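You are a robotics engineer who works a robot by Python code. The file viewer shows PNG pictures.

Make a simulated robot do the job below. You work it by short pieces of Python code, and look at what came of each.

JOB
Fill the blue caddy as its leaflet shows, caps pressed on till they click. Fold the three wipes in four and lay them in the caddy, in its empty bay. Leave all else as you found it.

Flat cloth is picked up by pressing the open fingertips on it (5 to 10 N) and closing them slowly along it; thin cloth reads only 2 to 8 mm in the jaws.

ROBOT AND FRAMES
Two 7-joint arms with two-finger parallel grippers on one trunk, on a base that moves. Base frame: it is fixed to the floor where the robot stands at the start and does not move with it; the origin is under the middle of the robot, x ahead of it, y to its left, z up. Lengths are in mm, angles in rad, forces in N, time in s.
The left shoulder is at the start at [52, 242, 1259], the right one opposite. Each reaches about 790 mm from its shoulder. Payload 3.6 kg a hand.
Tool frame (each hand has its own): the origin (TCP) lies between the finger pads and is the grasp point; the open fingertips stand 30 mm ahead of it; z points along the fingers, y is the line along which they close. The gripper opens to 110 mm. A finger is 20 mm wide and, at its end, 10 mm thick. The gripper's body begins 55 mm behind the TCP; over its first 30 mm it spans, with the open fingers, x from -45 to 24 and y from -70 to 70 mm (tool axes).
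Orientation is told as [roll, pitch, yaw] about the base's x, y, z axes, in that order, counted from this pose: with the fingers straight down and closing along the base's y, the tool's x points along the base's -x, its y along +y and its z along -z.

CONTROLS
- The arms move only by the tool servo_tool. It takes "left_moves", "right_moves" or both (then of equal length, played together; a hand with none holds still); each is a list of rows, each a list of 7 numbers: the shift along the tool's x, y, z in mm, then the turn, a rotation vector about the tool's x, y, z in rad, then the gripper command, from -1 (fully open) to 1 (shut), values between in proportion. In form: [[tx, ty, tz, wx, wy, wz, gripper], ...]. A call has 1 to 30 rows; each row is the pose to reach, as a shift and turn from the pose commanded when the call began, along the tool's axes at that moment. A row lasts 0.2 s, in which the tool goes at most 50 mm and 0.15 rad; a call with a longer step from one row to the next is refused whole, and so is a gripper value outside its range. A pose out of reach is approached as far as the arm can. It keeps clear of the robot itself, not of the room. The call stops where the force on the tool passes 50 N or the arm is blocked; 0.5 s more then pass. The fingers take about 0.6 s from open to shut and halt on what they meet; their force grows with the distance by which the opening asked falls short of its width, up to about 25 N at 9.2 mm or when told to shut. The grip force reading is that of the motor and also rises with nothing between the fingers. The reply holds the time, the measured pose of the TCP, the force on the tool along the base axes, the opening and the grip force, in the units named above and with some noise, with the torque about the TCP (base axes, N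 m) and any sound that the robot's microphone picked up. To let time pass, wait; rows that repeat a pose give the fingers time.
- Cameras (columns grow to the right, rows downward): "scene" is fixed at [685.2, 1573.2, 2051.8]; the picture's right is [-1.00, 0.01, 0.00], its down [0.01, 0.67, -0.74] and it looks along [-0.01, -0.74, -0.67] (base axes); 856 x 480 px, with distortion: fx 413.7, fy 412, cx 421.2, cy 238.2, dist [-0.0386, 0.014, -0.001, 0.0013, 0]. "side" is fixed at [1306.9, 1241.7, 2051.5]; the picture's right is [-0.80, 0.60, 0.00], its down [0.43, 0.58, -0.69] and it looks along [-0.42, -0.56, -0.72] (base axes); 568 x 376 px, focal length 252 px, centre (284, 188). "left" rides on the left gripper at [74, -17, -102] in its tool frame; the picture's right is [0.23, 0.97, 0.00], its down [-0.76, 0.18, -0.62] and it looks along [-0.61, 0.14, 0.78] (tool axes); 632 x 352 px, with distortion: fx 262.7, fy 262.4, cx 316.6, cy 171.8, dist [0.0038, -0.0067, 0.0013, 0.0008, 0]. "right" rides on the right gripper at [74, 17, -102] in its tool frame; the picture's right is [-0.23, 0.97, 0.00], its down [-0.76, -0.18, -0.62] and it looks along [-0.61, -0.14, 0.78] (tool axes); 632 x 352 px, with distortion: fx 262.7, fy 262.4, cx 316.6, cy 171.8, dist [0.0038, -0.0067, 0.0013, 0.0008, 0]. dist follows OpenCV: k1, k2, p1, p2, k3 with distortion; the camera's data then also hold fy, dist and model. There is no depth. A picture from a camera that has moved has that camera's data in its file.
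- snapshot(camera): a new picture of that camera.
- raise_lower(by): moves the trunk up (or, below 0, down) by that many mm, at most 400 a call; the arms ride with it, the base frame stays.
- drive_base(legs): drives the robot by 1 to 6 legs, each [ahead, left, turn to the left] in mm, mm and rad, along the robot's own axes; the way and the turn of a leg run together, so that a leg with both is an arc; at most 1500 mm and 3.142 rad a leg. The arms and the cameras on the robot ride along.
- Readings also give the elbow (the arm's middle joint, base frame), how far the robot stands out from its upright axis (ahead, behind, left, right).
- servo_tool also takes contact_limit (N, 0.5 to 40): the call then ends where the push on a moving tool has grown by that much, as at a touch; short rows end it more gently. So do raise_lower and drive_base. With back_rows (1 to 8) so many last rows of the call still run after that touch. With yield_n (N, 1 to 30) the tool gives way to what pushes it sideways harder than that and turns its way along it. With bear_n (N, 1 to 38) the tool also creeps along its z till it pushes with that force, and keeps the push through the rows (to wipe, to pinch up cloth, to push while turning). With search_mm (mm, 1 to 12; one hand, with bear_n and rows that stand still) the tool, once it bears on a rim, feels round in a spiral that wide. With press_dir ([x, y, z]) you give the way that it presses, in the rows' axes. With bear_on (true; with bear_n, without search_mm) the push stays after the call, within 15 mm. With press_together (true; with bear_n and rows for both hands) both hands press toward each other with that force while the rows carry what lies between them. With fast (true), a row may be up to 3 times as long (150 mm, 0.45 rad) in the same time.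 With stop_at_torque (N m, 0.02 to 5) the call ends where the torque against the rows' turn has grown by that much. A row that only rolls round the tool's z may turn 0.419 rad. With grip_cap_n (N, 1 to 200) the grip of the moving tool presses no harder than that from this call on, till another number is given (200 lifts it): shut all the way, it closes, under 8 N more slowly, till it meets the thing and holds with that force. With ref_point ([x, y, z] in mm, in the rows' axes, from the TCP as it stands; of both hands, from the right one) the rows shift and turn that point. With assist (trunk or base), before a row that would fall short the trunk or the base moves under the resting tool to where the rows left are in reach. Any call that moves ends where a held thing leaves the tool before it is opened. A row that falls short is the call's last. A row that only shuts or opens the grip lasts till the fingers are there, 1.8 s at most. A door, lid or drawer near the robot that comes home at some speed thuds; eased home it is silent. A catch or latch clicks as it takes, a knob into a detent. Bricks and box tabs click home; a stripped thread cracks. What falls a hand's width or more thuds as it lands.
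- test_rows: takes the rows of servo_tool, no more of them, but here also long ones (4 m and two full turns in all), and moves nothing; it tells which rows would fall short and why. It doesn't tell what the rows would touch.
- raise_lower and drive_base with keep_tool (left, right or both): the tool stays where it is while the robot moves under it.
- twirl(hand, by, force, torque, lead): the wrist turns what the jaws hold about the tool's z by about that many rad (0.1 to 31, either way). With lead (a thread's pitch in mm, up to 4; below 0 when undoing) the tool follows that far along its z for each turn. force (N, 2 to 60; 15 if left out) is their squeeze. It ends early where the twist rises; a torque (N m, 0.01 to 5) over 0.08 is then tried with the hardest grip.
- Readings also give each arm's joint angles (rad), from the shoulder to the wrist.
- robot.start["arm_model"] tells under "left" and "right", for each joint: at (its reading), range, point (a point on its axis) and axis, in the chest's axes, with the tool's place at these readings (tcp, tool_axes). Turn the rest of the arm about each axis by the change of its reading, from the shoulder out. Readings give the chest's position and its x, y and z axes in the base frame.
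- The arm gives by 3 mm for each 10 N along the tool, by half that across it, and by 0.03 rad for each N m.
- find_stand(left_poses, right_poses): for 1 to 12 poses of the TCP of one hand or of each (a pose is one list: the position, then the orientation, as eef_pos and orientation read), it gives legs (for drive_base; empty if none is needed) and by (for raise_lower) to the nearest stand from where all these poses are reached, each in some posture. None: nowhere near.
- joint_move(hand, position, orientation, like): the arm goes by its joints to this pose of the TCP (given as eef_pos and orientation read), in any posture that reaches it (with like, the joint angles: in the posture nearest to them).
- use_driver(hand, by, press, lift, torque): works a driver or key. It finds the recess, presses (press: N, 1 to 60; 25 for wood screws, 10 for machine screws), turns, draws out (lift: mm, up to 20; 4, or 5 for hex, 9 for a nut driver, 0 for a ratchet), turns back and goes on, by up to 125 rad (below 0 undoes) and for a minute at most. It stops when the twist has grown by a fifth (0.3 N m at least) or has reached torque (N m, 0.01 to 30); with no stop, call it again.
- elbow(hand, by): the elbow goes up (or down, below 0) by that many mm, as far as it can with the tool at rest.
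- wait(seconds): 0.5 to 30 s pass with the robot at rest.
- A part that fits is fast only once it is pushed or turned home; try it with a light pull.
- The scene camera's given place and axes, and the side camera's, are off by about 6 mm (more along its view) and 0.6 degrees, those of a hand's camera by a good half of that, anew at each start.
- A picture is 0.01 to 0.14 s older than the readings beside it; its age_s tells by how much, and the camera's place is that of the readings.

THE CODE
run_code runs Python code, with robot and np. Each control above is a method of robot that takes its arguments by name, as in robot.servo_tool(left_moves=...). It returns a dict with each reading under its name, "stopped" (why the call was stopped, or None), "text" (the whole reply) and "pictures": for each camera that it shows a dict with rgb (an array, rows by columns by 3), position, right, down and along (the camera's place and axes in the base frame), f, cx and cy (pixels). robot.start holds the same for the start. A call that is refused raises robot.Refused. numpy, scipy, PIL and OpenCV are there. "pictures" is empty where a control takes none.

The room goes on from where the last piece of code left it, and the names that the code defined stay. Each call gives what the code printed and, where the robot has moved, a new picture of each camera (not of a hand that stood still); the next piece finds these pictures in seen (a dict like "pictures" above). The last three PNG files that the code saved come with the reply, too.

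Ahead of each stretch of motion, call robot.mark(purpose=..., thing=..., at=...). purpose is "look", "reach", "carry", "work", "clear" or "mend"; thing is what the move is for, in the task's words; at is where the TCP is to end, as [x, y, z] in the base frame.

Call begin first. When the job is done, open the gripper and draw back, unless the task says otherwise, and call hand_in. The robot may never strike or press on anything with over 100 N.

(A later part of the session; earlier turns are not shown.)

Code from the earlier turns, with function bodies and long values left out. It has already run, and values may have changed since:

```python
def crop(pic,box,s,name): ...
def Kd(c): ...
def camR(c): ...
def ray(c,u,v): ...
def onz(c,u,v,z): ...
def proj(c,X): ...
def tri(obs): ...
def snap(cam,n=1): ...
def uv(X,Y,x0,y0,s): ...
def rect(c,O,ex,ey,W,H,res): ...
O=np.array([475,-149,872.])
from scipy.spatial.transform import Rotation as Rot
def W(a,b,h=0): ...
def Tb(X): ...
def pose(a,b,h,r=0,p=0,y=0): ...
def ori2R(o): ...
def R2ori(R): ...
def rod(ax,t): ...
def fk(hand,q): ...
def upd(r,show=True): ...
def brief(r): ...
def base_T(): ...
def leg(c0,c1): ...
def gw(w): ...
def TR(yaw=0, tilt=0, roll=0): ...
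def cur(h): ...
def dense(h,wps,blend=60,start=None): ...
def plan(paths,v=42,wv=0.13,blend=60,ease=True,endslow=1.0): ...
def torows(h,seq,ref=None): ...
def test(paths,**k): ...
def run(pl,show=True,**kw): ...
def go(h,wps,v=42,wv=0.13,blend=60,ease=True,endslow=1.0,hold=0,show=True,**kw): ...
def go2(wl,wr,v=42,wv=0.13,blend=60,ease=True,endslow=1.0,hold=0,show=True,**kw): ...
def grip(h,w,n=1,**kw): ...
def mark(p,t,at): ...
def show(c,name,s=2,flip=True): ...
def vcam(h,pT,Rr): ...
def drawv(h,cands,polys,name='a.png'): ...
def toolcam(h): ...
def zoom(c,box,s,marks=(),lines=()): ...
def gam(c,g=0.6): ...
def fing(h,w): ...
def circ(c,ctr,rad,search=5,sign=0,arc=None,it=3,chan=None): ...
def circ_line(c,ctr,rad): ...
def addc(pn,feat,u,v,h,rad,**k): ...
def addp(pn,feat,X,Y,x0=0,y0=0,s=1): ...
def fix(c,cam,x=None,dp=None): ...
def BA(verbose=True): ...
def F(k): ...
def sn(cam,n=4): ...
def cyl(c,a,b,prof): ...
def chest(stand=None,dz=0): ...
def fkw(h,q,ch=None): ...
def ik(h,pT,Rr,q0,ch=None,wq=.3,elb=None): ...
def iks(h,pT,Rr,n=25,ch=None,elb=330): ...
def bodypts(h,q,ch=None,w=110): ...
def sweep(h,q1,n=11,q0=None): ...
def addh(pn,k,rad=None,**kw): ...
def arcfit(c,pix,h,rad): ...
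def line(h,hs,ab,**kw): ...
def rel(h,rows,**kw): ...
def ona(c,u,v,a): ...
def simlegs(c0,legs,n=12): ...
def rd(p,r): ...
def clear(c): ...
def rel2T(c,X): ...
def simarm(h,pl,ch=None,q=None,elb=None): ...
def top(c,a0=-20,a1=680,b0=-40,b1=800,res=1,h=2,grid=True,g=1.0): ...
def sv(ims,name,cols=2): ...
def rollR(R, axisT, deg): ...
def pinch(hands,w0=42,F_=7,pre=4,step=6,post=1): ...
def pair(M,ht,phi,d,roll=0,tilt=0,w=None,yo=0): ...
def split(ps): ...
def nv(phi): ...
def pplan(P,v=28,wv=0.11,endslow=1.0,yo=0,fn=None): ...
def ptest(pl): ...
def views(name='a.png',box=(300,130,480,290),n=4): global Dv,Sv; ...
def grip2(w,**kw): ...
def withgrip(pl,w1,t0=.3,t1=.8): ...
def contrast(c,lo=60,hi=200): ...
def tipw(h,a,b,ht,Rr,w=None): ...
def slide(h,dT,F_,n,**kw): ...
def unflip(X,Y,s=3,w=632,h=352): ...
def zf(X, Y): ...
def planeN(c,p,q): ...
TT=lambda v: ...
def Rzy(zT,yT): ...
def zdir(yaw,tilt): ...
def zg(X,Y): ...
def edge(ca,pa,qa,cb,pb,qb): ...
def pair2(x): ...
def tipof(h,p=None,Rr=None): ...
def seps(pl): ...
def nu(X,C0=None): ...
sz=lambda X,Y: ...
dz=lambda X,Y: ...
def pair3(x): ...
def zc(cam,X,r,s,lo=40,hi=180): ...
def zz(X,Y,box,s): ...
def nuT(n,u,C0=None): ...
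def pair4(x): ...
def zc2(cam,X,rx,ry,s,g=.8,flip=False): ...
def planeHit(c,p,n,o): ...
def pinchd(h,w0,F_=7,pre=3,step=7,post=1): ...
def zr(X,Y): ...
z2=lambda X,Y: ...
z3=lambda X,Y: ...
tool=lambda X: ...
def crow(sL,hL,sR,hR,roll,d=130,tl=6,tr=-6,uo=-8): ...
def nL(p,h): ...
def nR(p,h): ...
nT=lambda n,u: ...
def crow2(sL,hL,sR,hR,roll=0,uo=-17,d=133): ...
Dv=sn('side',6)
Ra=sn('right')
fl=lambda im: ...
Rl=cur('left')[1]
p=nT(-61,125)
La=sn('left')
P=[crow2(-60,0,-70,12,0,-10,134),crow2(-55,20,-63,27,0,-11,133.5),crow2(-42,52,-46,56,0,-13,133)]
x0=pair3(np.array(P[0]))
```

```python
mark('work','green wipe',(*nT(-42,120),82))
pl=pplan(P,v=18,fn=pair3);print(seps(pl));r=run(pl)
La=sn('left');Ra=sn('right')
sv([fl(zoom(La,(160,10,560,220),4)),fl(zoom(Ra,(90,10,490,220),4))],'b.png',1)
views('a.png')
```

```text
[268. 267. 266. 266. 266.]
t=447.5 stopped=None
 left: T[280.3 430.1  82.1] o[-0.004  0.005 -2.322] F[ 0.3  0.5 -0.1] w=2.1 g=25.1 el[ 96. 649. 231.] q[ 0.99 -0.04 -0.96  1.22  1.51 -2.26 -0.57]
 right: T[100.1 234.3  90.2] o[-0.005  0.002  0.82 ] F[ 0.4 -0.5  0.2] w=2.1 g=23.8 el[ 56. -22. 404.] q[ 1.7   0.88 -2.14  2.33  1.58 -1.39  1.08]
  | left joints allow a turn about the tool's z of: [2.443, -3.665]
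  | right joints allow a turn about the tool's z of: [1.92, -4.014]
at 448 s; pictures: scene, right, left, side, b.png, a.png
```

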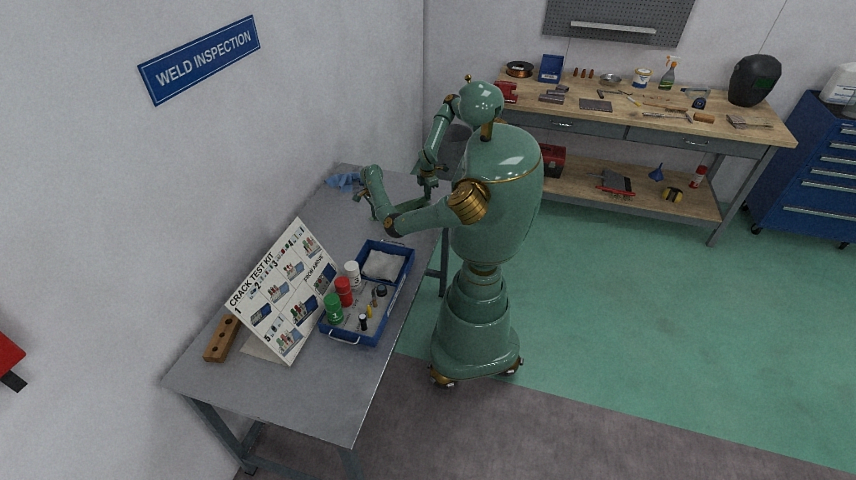

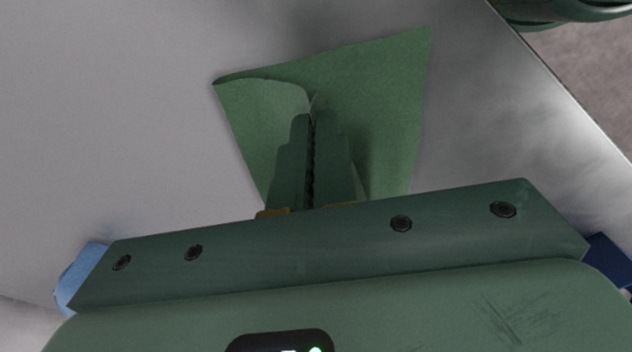

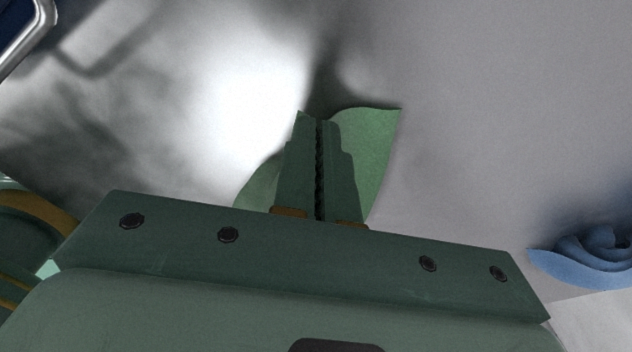

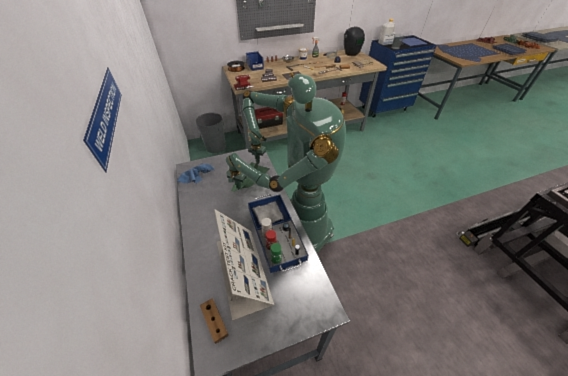

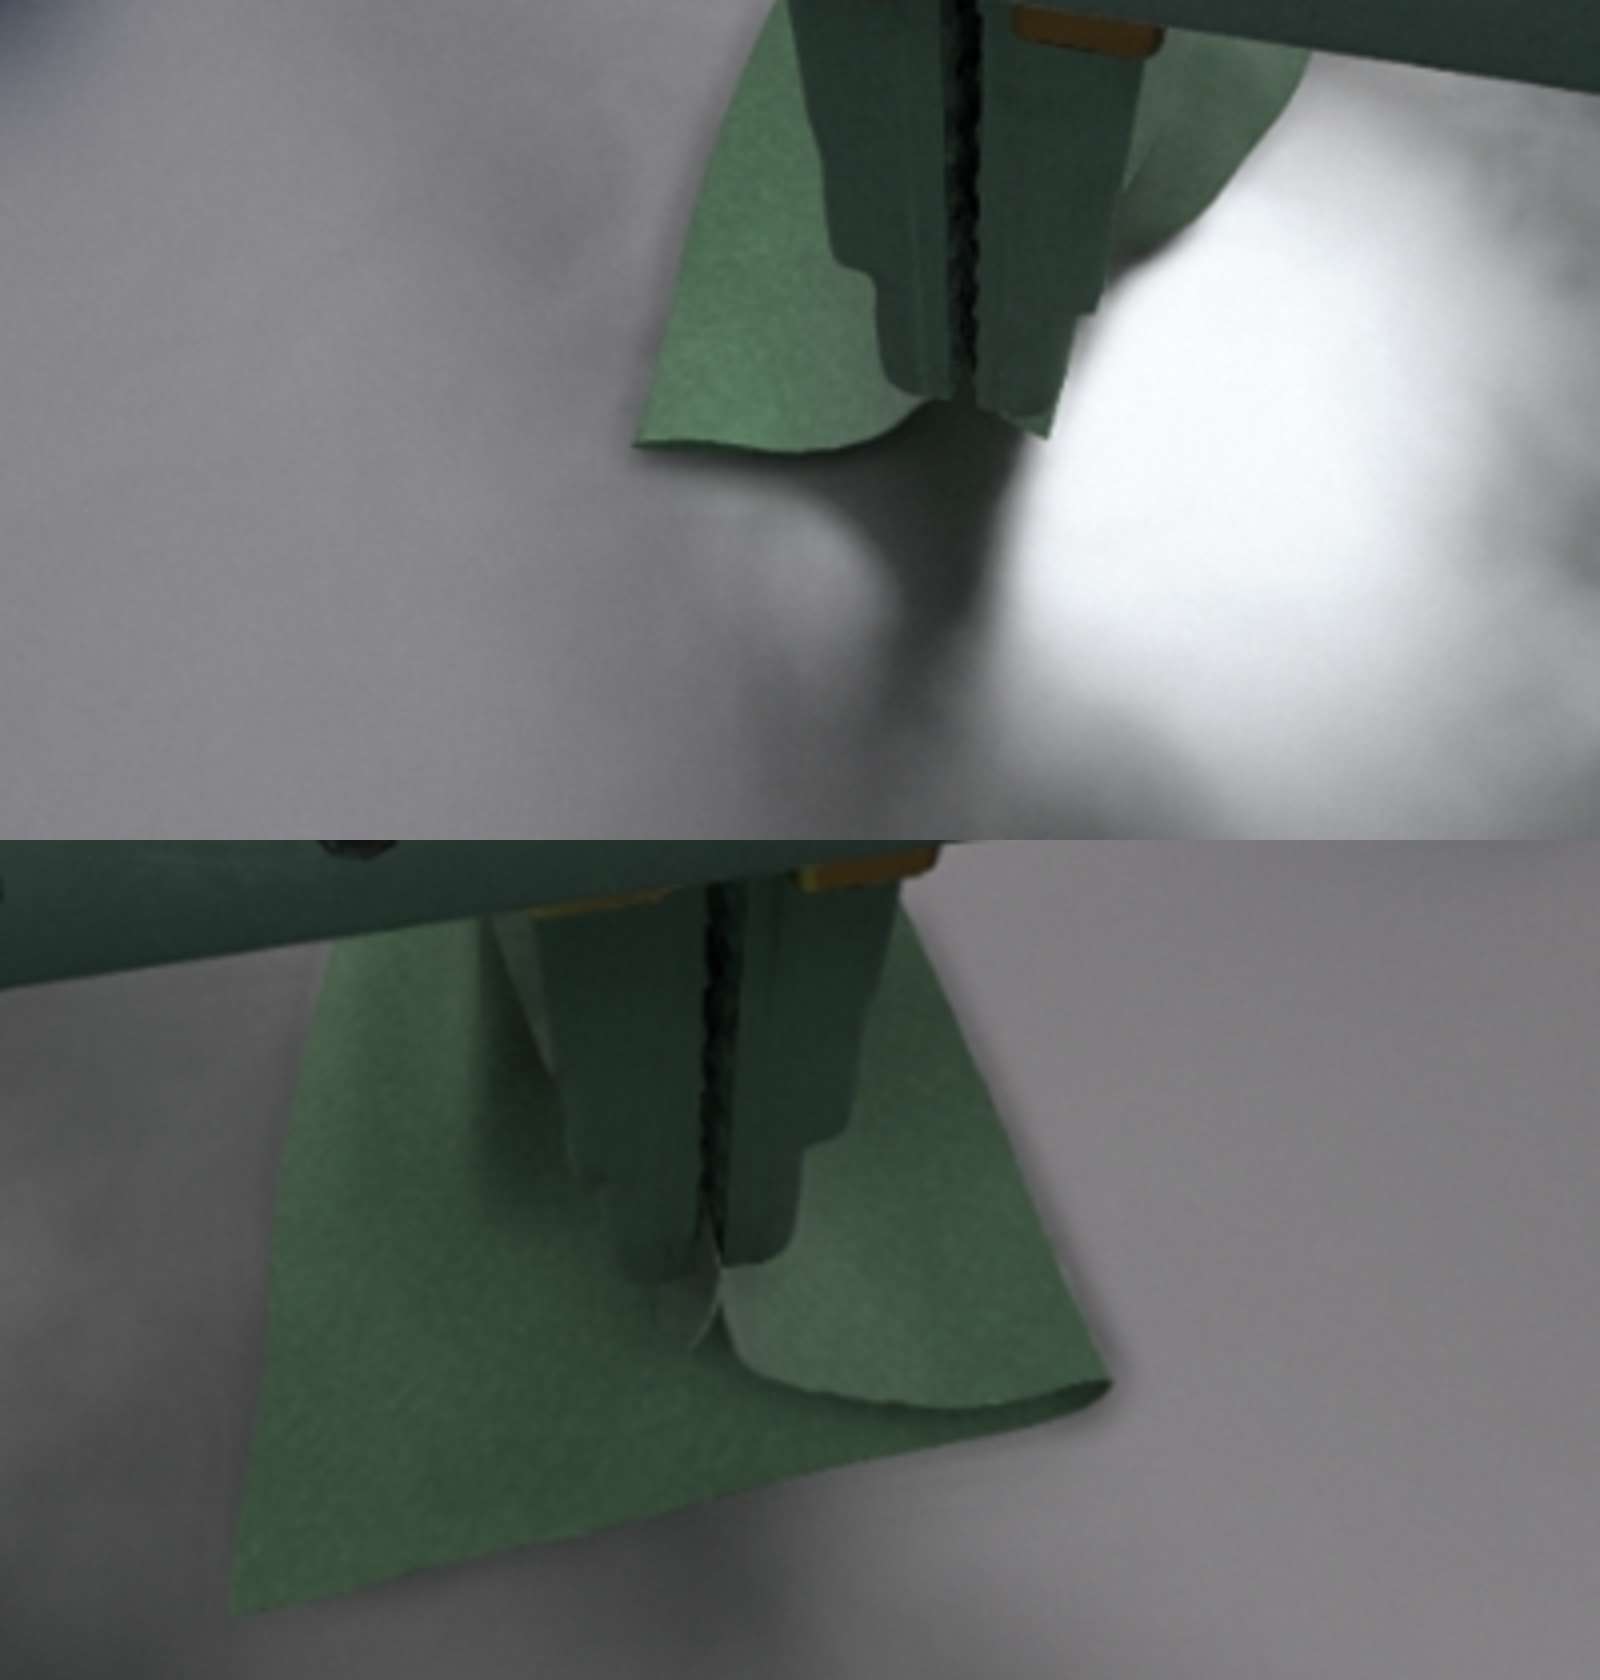

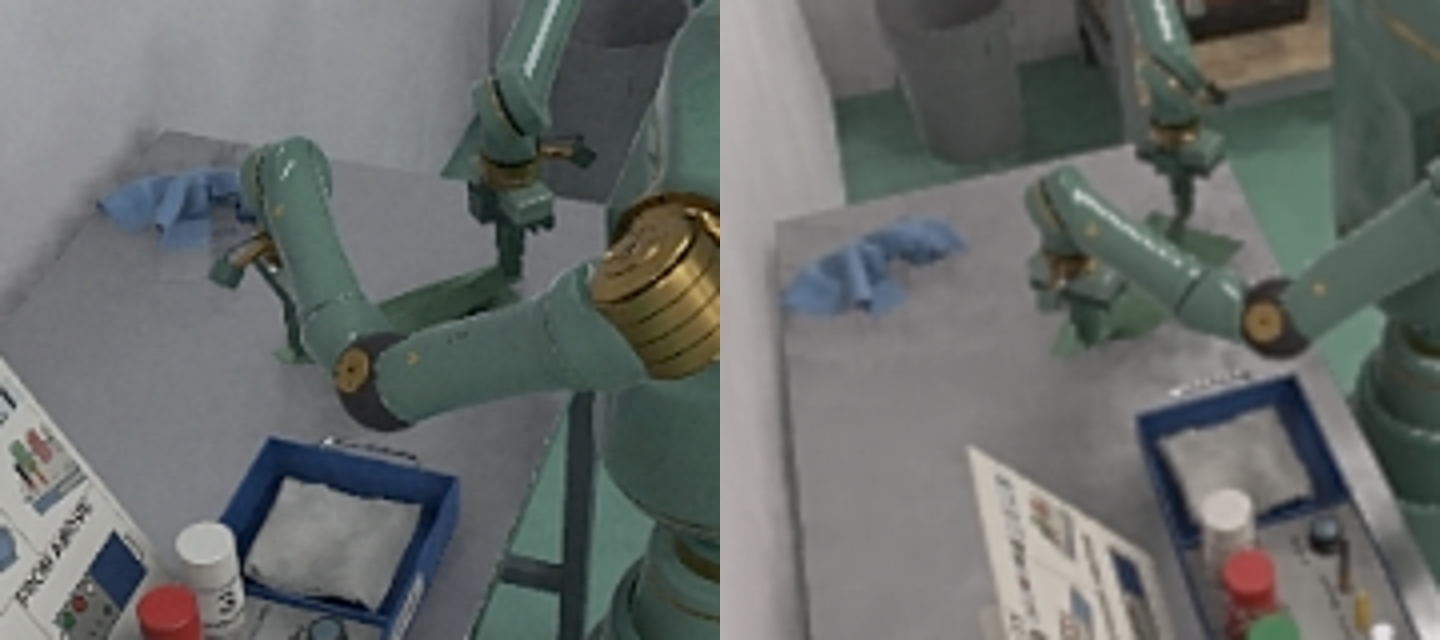

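```python
mark('mend','green wipe',(*nT(-66,123),38))
P=[crow2(-42,52,-46,56,0,-13,133),crow2(-56,26,-56,38,0,-11,133.5),crow2(-66,7,-63,27,0,-10,134)]
pl=pplan(P,v=20,fn=pair3);r=run(pl,False)
grip('left',40)
Rl=cur('left')[1]
r=go('left',[tipw('left',*nT(-62,116),20,Rl,40),tipw('left',*nT(-52,94),20,Rl,40)],v=18,blend=10)
La=sn('left');Ra=sn('right')
sv([fl(zoom(La,(160,10,560,220),4)),fl(zoom(Ra,(90,10,490,220),4))],'b.png',1)
```

```text
t=449.6 stopped=None
 left: T[266.4 447.6  39.9] o[ 2.000e-03  0.000e+00 -2.287e+00] F[0.4 0.1 0.1] w=40.1 g=0.1 el[ 79. 668. 206.] q[ 0.9   0.02 -0.98  1.26  1.41 -2.15 -0.61]
 right: T[ 89.  247.4  61.8] o[0.004 0.    0.849] F[ 0.4 -0.8  0.5] w=2.1 g=23.6 el[ 66. -11. 382.] q[ 1.61  0.83 -2.15  2.3   1.48 -1.35  1.12]
  | left joints allow a turn about the tool's z of: [2.269, -3.84]
t=450.8 stopped=None
 left: T[255.5 417.2  53.9] o[ 2.000e-03  0.000e+00 -2.287e+00] F[0.5 0.5 0.2] w=40.1 g=0.1 el[ 81. 647. 212.] q[ 0.92 -0.05 -1.01  1.25  1.44 -2.19 -0.53]
 right: T[ 88.9 247.3  61.8] o[0.004 0.    0.849] F[ 0.4 -0.7  0.3] w=2.1 g=23.9 el[ 66. -11. 382.] q[ 1.61  0.83 -2.15  2.3   1.48 -1.35  1.12]
  | left joints allow a turn about the tool's z of: [2.443, -3.665]
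at 451 s; pictures: scene, right, left, side, b.png
```

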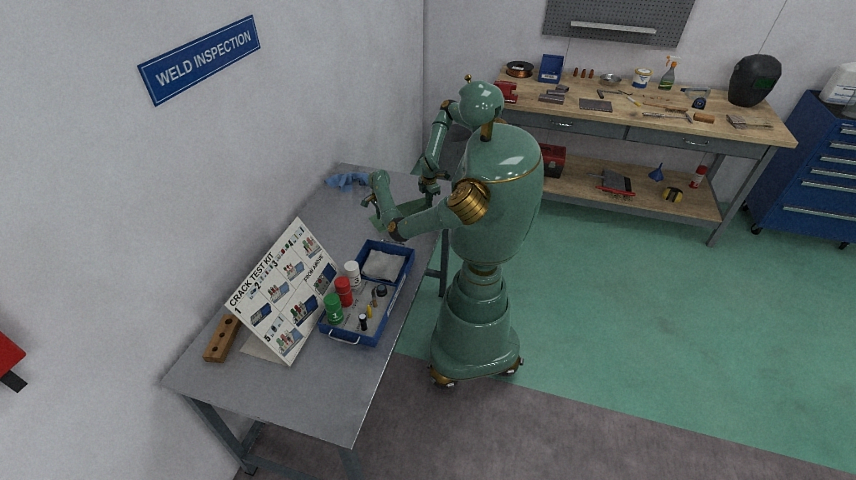

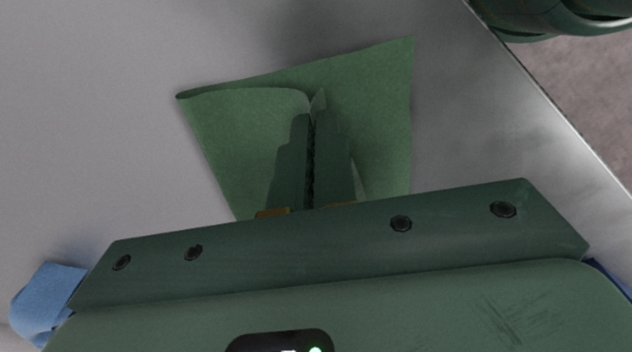

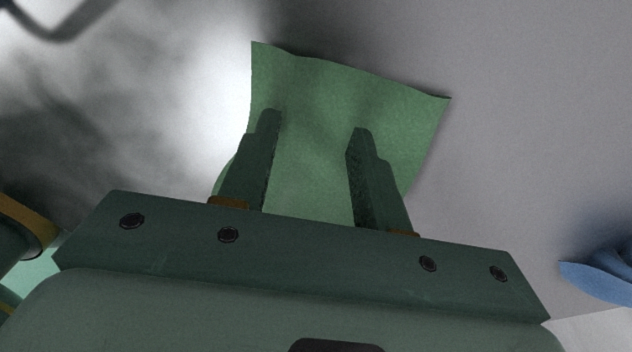

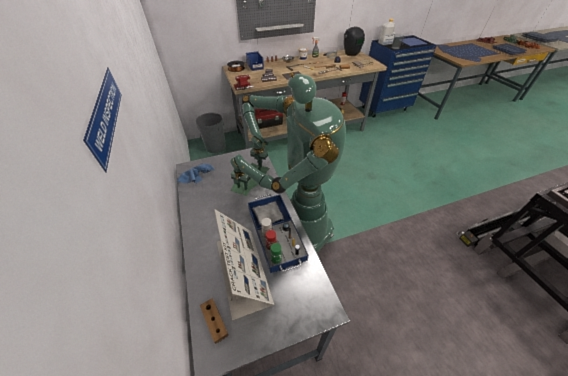

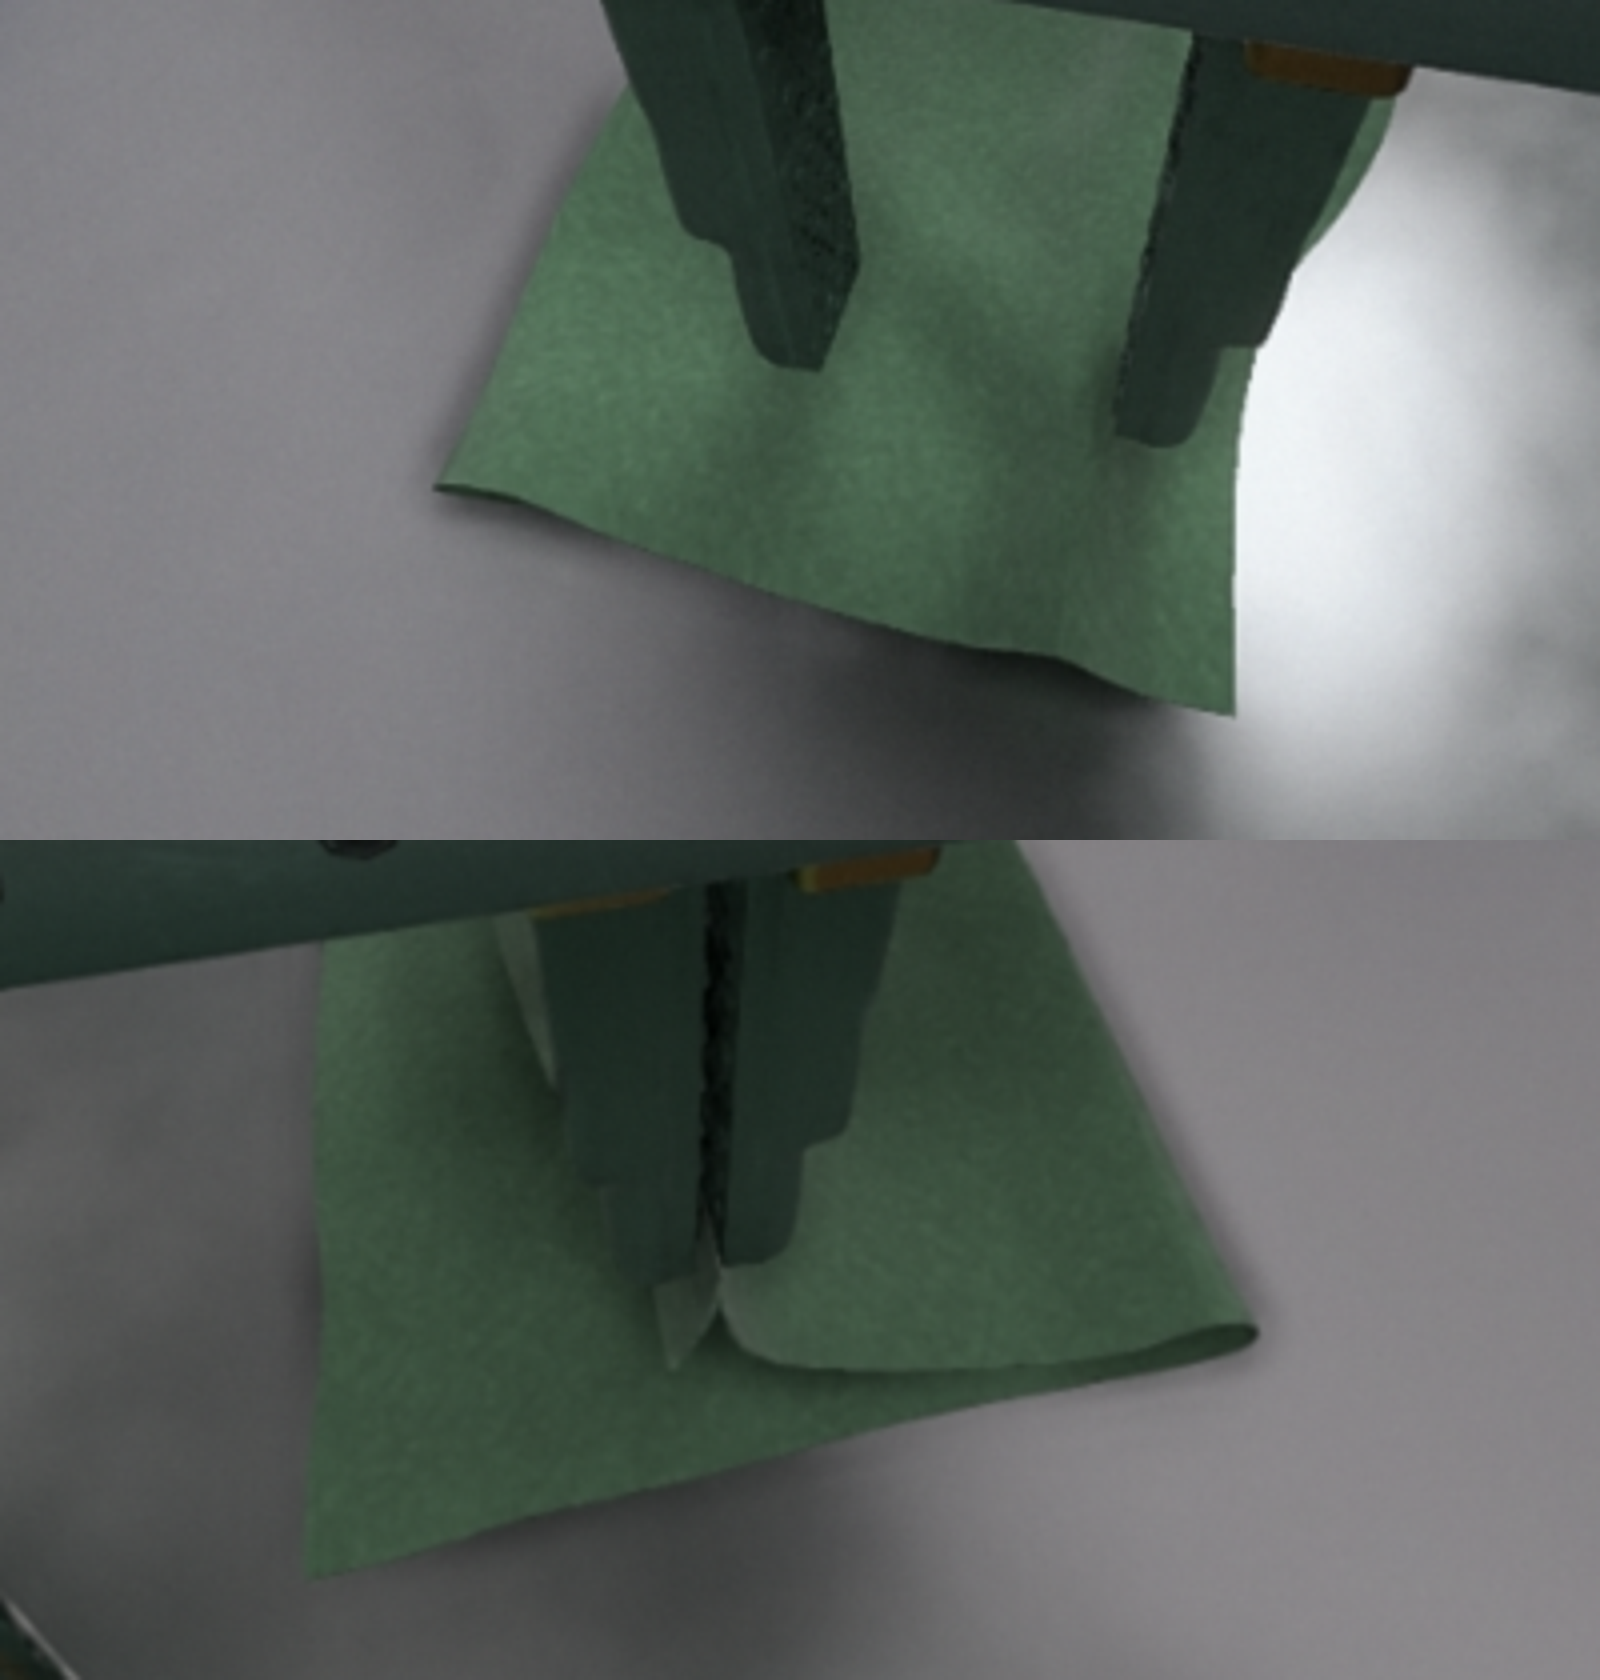

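```python
for nm,p,h in [('TL',(1235,715),4),('foldL',(436,488),5),('side',(1060,658),8),('side2',(800,600),5),('edge',(1240,420),6),('low1',(1390,100),2),('low2',(1300,265),2),('fold2',(630,95),5)]: print(nm,nL(p,h))
for nm,p,h in [('BR',(305,1580),1),('foldR',(1258,1332),5),('TR',(672,1368),15),('lowedge',(322,945),1)]: print(nm,nR(p,h))
sv([fl(zoom(contrast(La,30,140),(190,20,350,220),6))],'b.png',1)
views('a.png')
sv([zoom(gam(Dv,.7),(215,150,285,205),14)],'c.png',1)
```

```text
TL [-97. 127.   4.]
foldL [ 21. 125.   5.]
side [-73. 126.   8.]
side2 [-37. 127.   5.]
edge [-93.  85.   6.]
low1 [-117.    5.    2.]
low2 [-101.   50.    2.]
fold2 [29. 44.  5.]
BR [-124. -172.    1.]
foldR [  22. -169.    5.]
TR [ -69. -159.   15.]
lowedge [-121.  -50.    1.]
at 451 s; pictures: b.png, a.png, c.png
```

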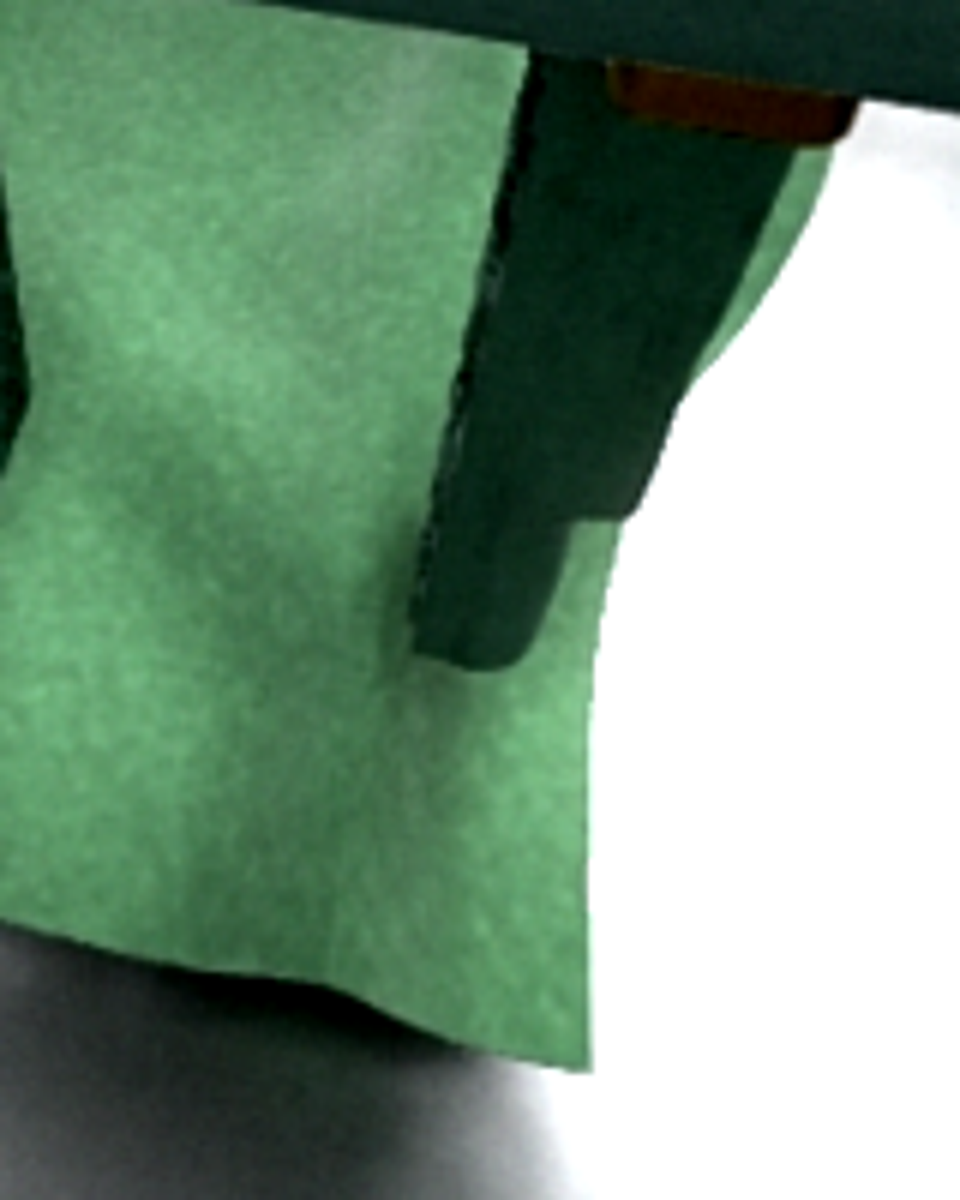

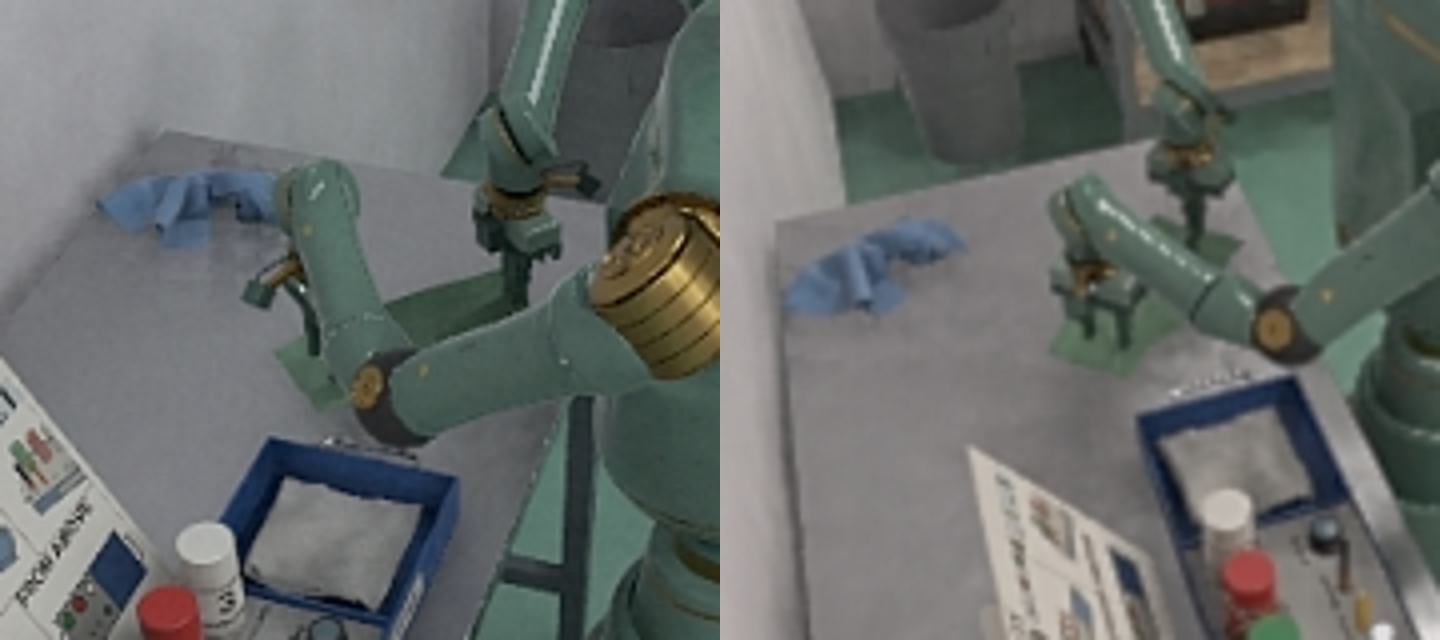

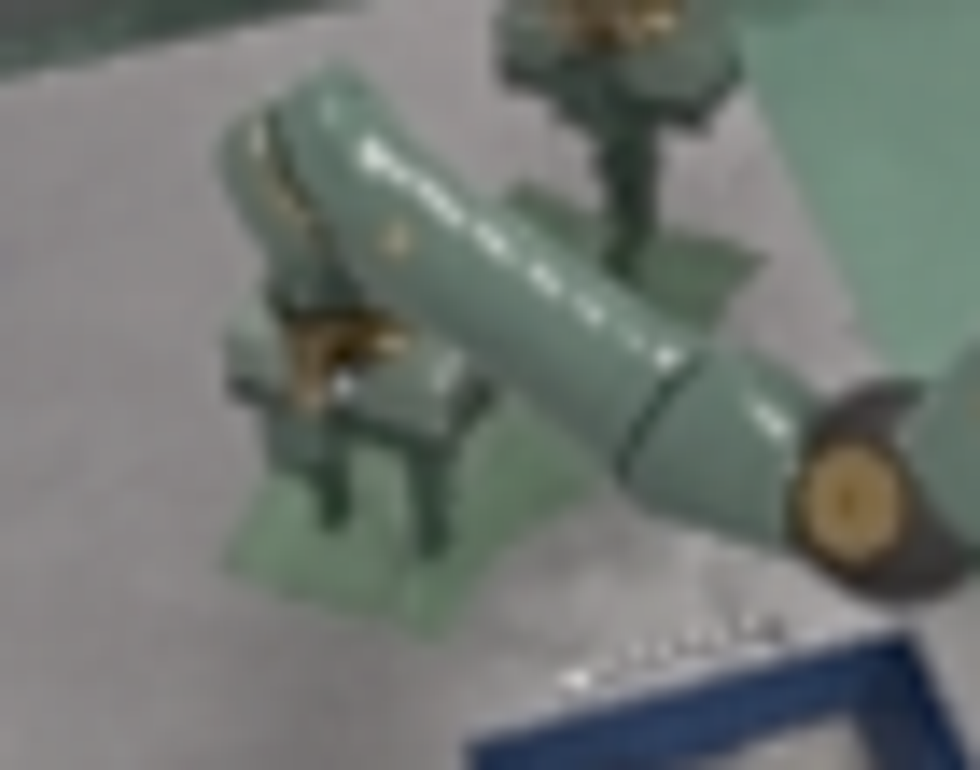

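```python
Rl2=TR(-72,0)
p=nT(-87,110)
mark('mend','green wipe',(*p,34))
wps=[tipw('left',*nT(-75,105),21,TR(-90,0),34),tipw('left',*p,13,Rl2,33),tipw('left',*p,4,Rl2,33)]
pl=plan({'left':wps},20,.16,10);ptest(pl)
pl=plan({'left':wps[:2]},20,.16,10);r=run(pl)
La=sn('left');sv([fl(zoom(La,(160,10,560,220),4,marks=proj(La,[W(*p,2)])))],'b.png',1)
```

```text
9 rows: every row is in reach
Traceback (most recent call last):
  File "code168", line 6, in <module>
    pl=plan({'left':wps[:2]},20,.16,10);r=run(pl)
                                          ~~~^^^^
  File "code8", line 54, in run
    r=robot.servo_tool(**{h+'_moves':torows(h,s[i:i+30]) for h,s in pl.items()},**kw)
Refused: row 2 steps farther than a row can; nothing moved
at 451 s; pictures: scene, side
```

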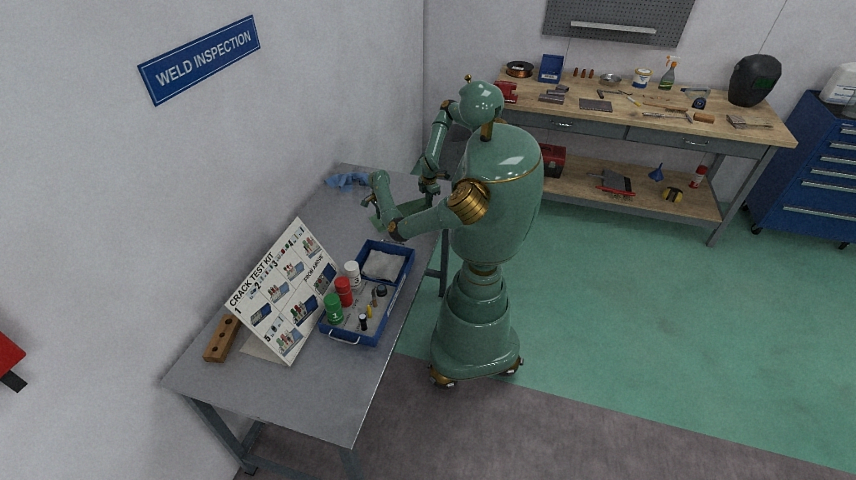

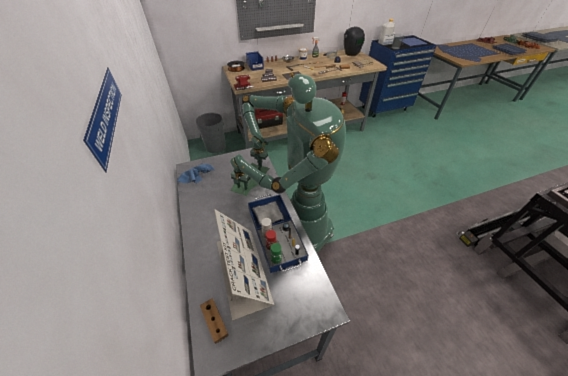

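```python
pl=plan({'left':wps},20,.135,10);r=run(pl,False)
La=sn('left',2);i1=fl(zoom(La,(160,10,560,220),4,marks=proj(La,[W(*p,2)])))
mark('work','green wipe',(*p,30))
r=pinch(['left'],w0=33,F_=7,pre=3,step=7,post=1)
La=sn('left',2);sv([i1,fl(zoom(La,(160,10,560,220),4))],'b.png',1)
print(nu(tipof('left')),nu(tipof('right')))
```

```text
t=461.2 stopped=None
 left: T[241.5 451.4  33. ] o[ 0.002 -0.007 -1.261] F[-0.6  0.   7.7] w=2.1 g=24.9 el[ 59. 675. 185.] q[ 0.8   0.04 -0.94  1.39  1.39 -2.23  0.48]
 right: T[ 88.6 247.6  62. ] o[ 0.002 -0.002  0.849] F[1.2 0.2 0.1] w=2.1 g=24.0 el[ 66. -11. 382.] q[ 1.61  0.83 -2.15  2.3   1.48 -1.35  1.12]
  | left joints allow a turn about the tool's z of: [3.491, -2.618]
[-86. 110.  -0.] [ -64. -144.   28.]
at 461 s; pictures: scene, left, side, b.png
```

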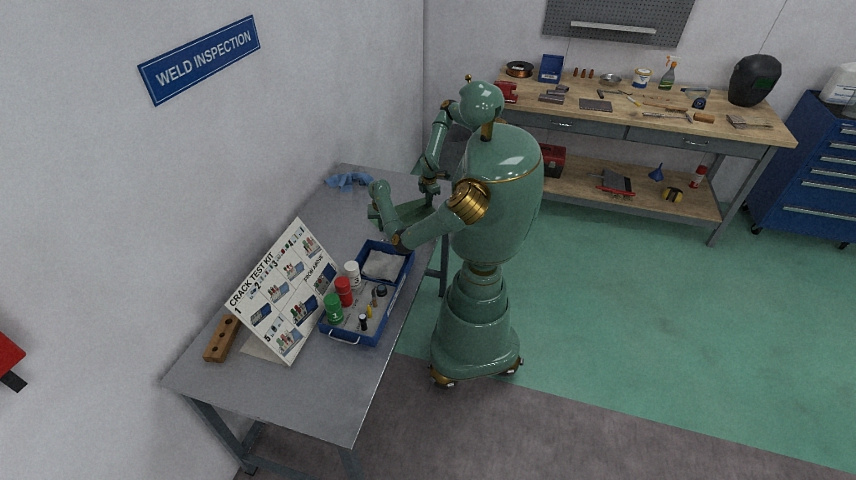

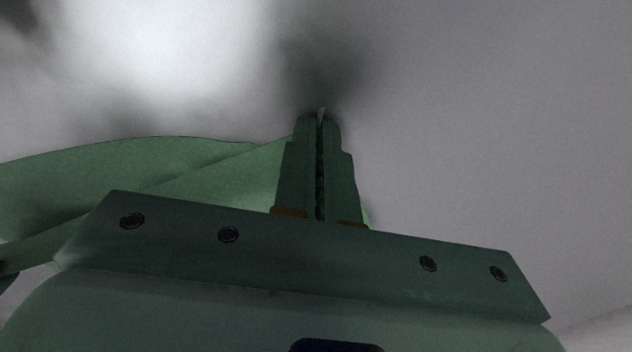

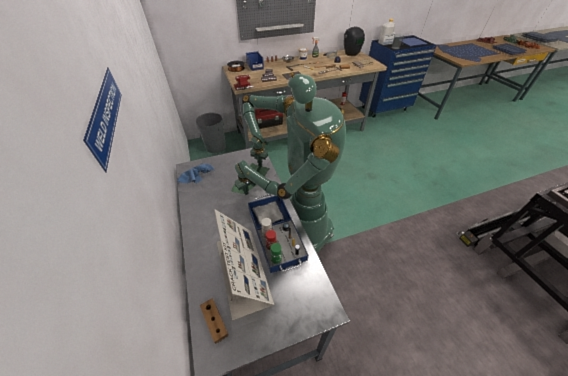

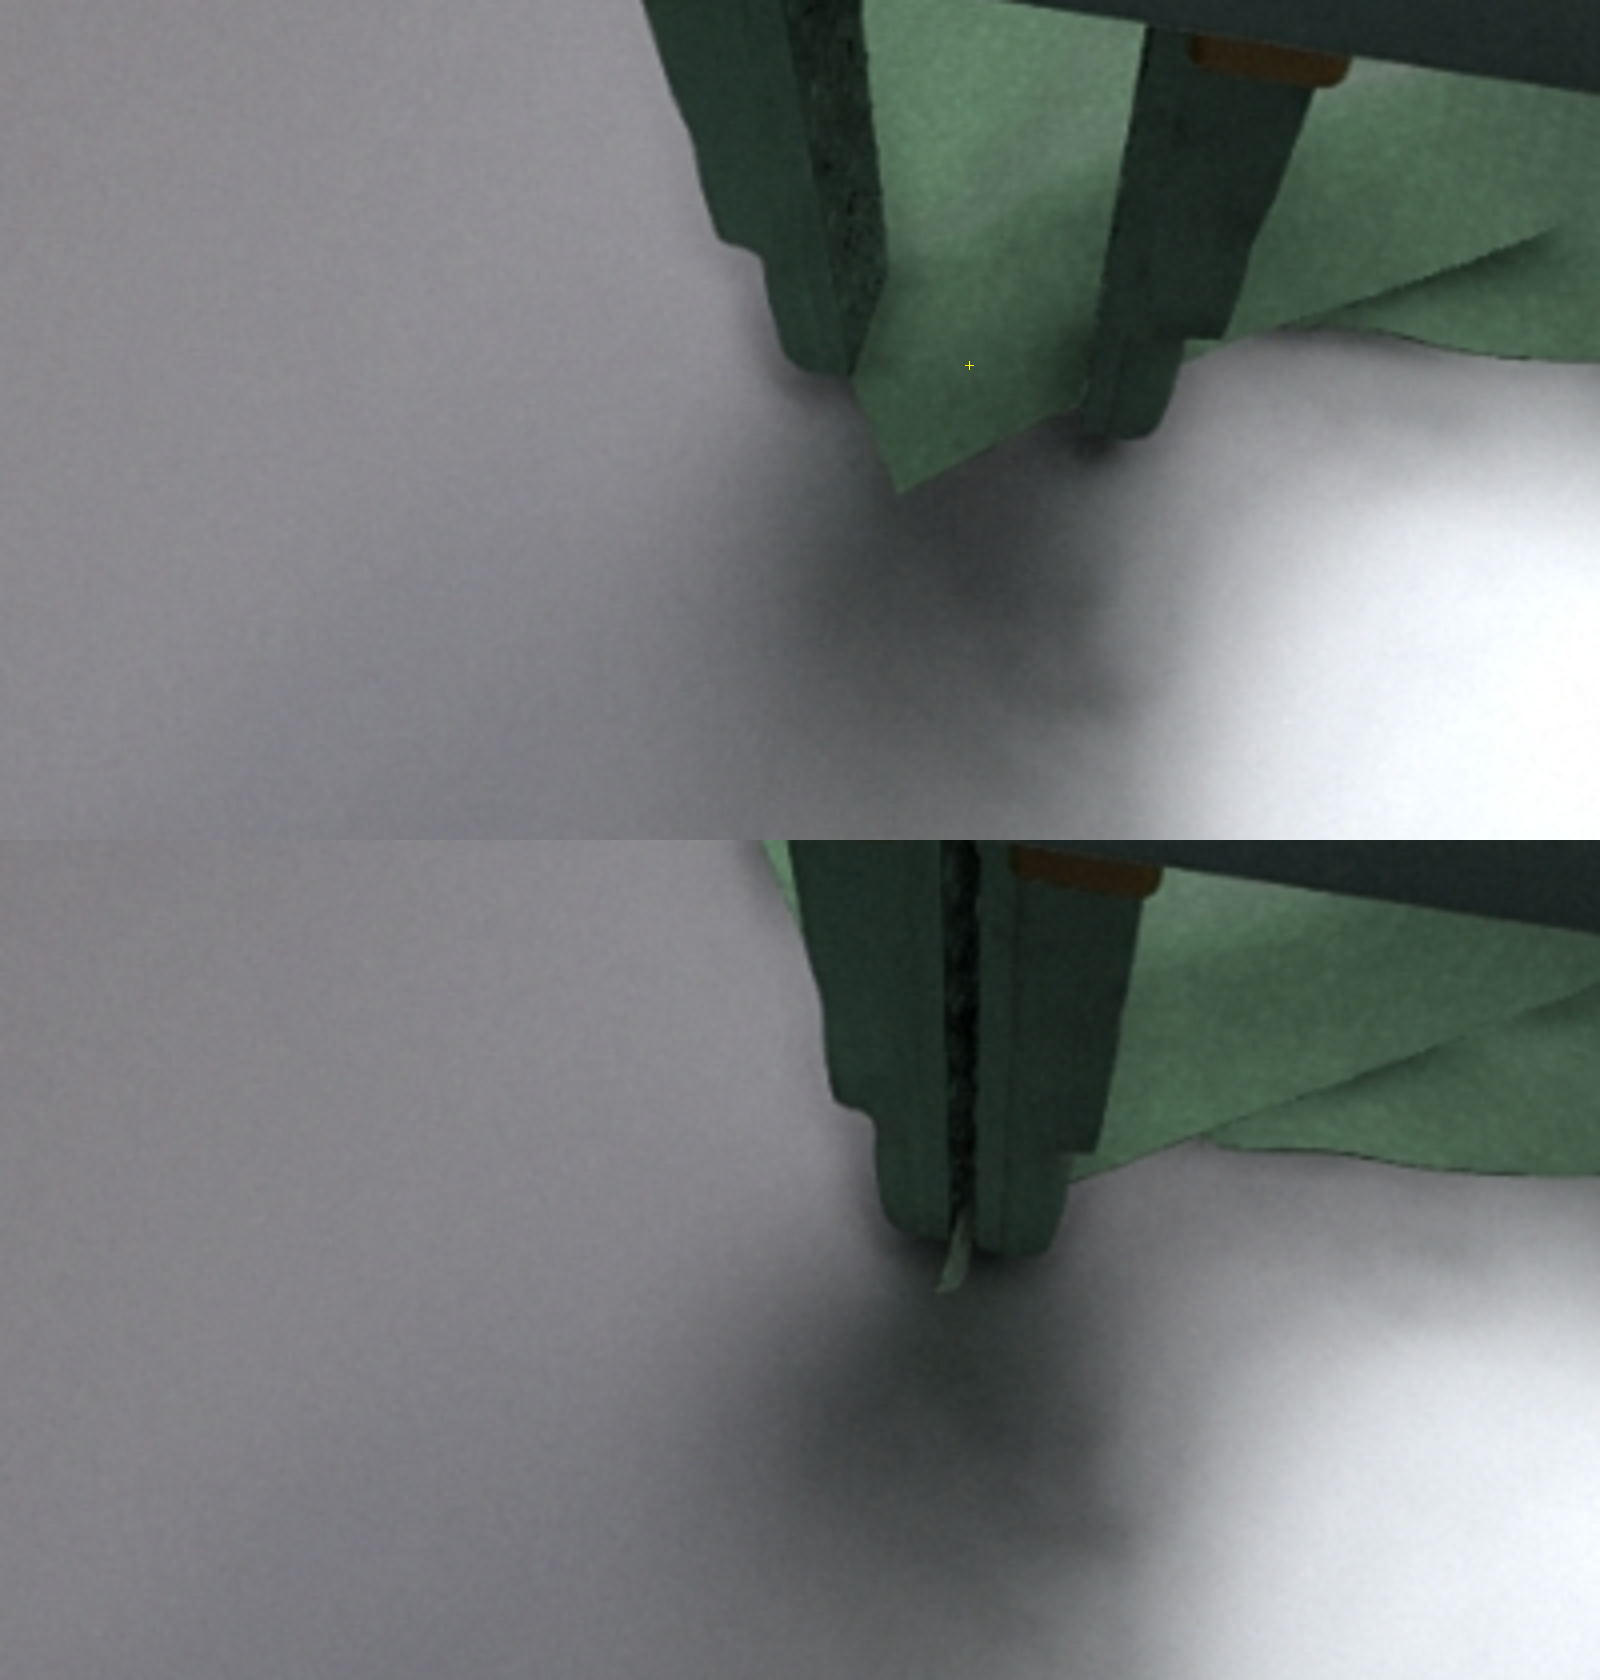

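```python
def crow3(sL,hL,sR,hR,roll=0,d=126,uo=-17,yoL=45,yoR=0,tl=0,tr=0):
    x=crow(sL,hL,sR,hR,roll,d,tl,tr,uo);x[8]=yoL;x[9]=yoR;return x
def chk(x):
    q=pair3(np.array(x,float))
    print([(np.round(np.array(k[0])-Tb(cur(h)[0]),1),round(np.degrees(Rot.from_matrix(k[1].T@cur(h)[1]).magnitude()),1)) for k,h in zip(q,('left','right'))])
P0=crow3(-86,0,-64,28,0,127.5,-17,55,-4.4);chk(P0)
P=[P0,crow3(-70,35,-55,48,0,126,-17,53,-3),crow3(-35,95,-28,98,4,125,-17,50),crow3(-20,170,-20,170,12,125,-17,45),crow3(-55,245,-55,240,20,125,-17,40),crow3(-105,305,-105,298,24,125,-17,40)]
pl=pplan(P,v=32,fn=pair3);print(seps(pl));ptest(pl)
```

```text
[(array([ 0.3, -0.1,  0.3]), np.float64(0.4)), (array([-0.6,  0.3,  0.5]), np.float64(0.2))]
[255. 252. 251. 250. 250. 250. 250. 250. 250. 250. 250. 250. 250.]
13 rows: right hand would fall short: row 8, 9, 10, 11, 12, 13 (row 8: joint 4 at its end (1 is at the shoulder); short by 10.0 mm and 0.017 rad; the last pose is in reach with the trunk moved by -100.0 mm; with assist the robot looks for a place from which the rows are in reach)
at 461 s; pictures: scene, side
```

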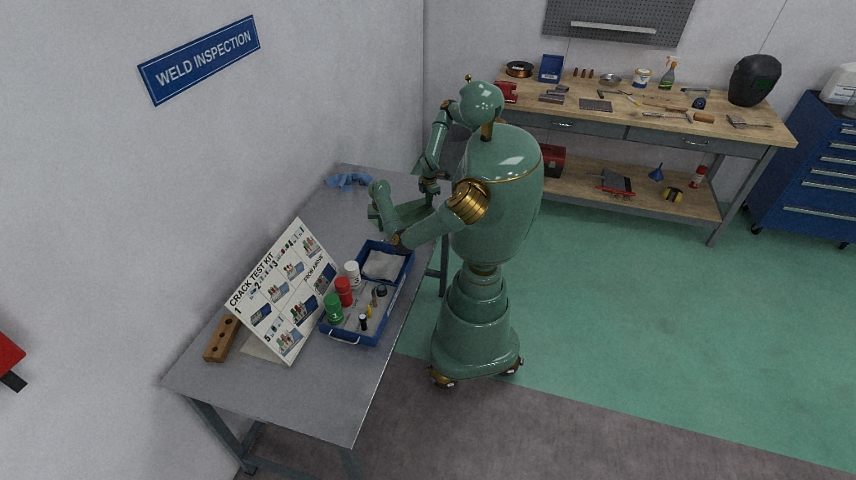

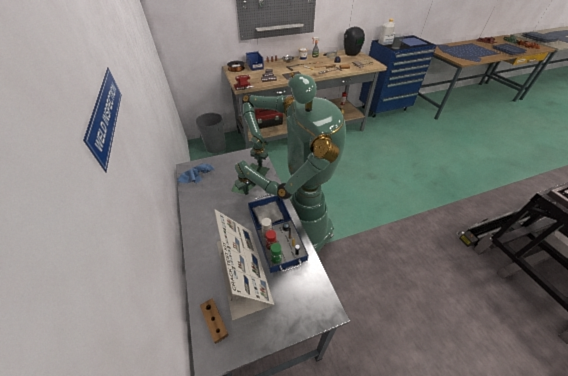

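```python
def tst(P,fn=pair3,v=32):
    pl=pplan(P,v=v,fn=fn);ok=ptest(pl);return pl
for rl,tr_ in[(0,0),(6,0),(0,12),(8,15)]:
    P=[P0,crow3(-70,35,-55,48,0,126,-17,53,-3),crow3(-35,95,-28,98,rl*.2,125,-17,50,0,0,tr_*.3),crow3(-10,170,-10,170,rl*.6,125,-17,45,0,0,tr_*.6),crow3(-35,245,-35,240,rl,125,-17,40,0,0,tr_),crow3(-80,305,-80,298,rl,125,-17,40,0,0,tr_)]
    Q=P+[crow3(-55,275,-55,268,rl,125,-17,40,0,0,tr_),crow3(-15,255,-15,248,rl+4,125,-17,40,0,0,tr_),crow3(25,215,25,208,15,125,-17,40,0,0,tr_*.6),crow3(60,170,60,163,22,125,-17,40),crow3(85,133,85,126,25,125,-17,40)]
    print(rl,tr_);tst(Q)
```

```text
0 0
20 rows: every row is in reach
6 0
20 rows: every row is in reach
0 12
21 rows: right hand would fall short: row 11, 12, 13 (row 11: joint 4 at its end (1 is at the shoulder); short by 20.0 mm and 0.0 rad; another posture of the arm reaches the last pose; with assist the robot looks for a place from which the rows are in reach)
8 15
21 rows: right hand would fall short: row 8, 9, 10, 11, 12, 13, 14, 15 (row 8: joint 4 at its end (1 is at the shoulder); short by 9.0 mm and 0.017 rad; another posture of the arm reaches the last pose; with assist the robot looks for a place from which the rows are in reach)
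at 461 s; pictures: scene, side
```

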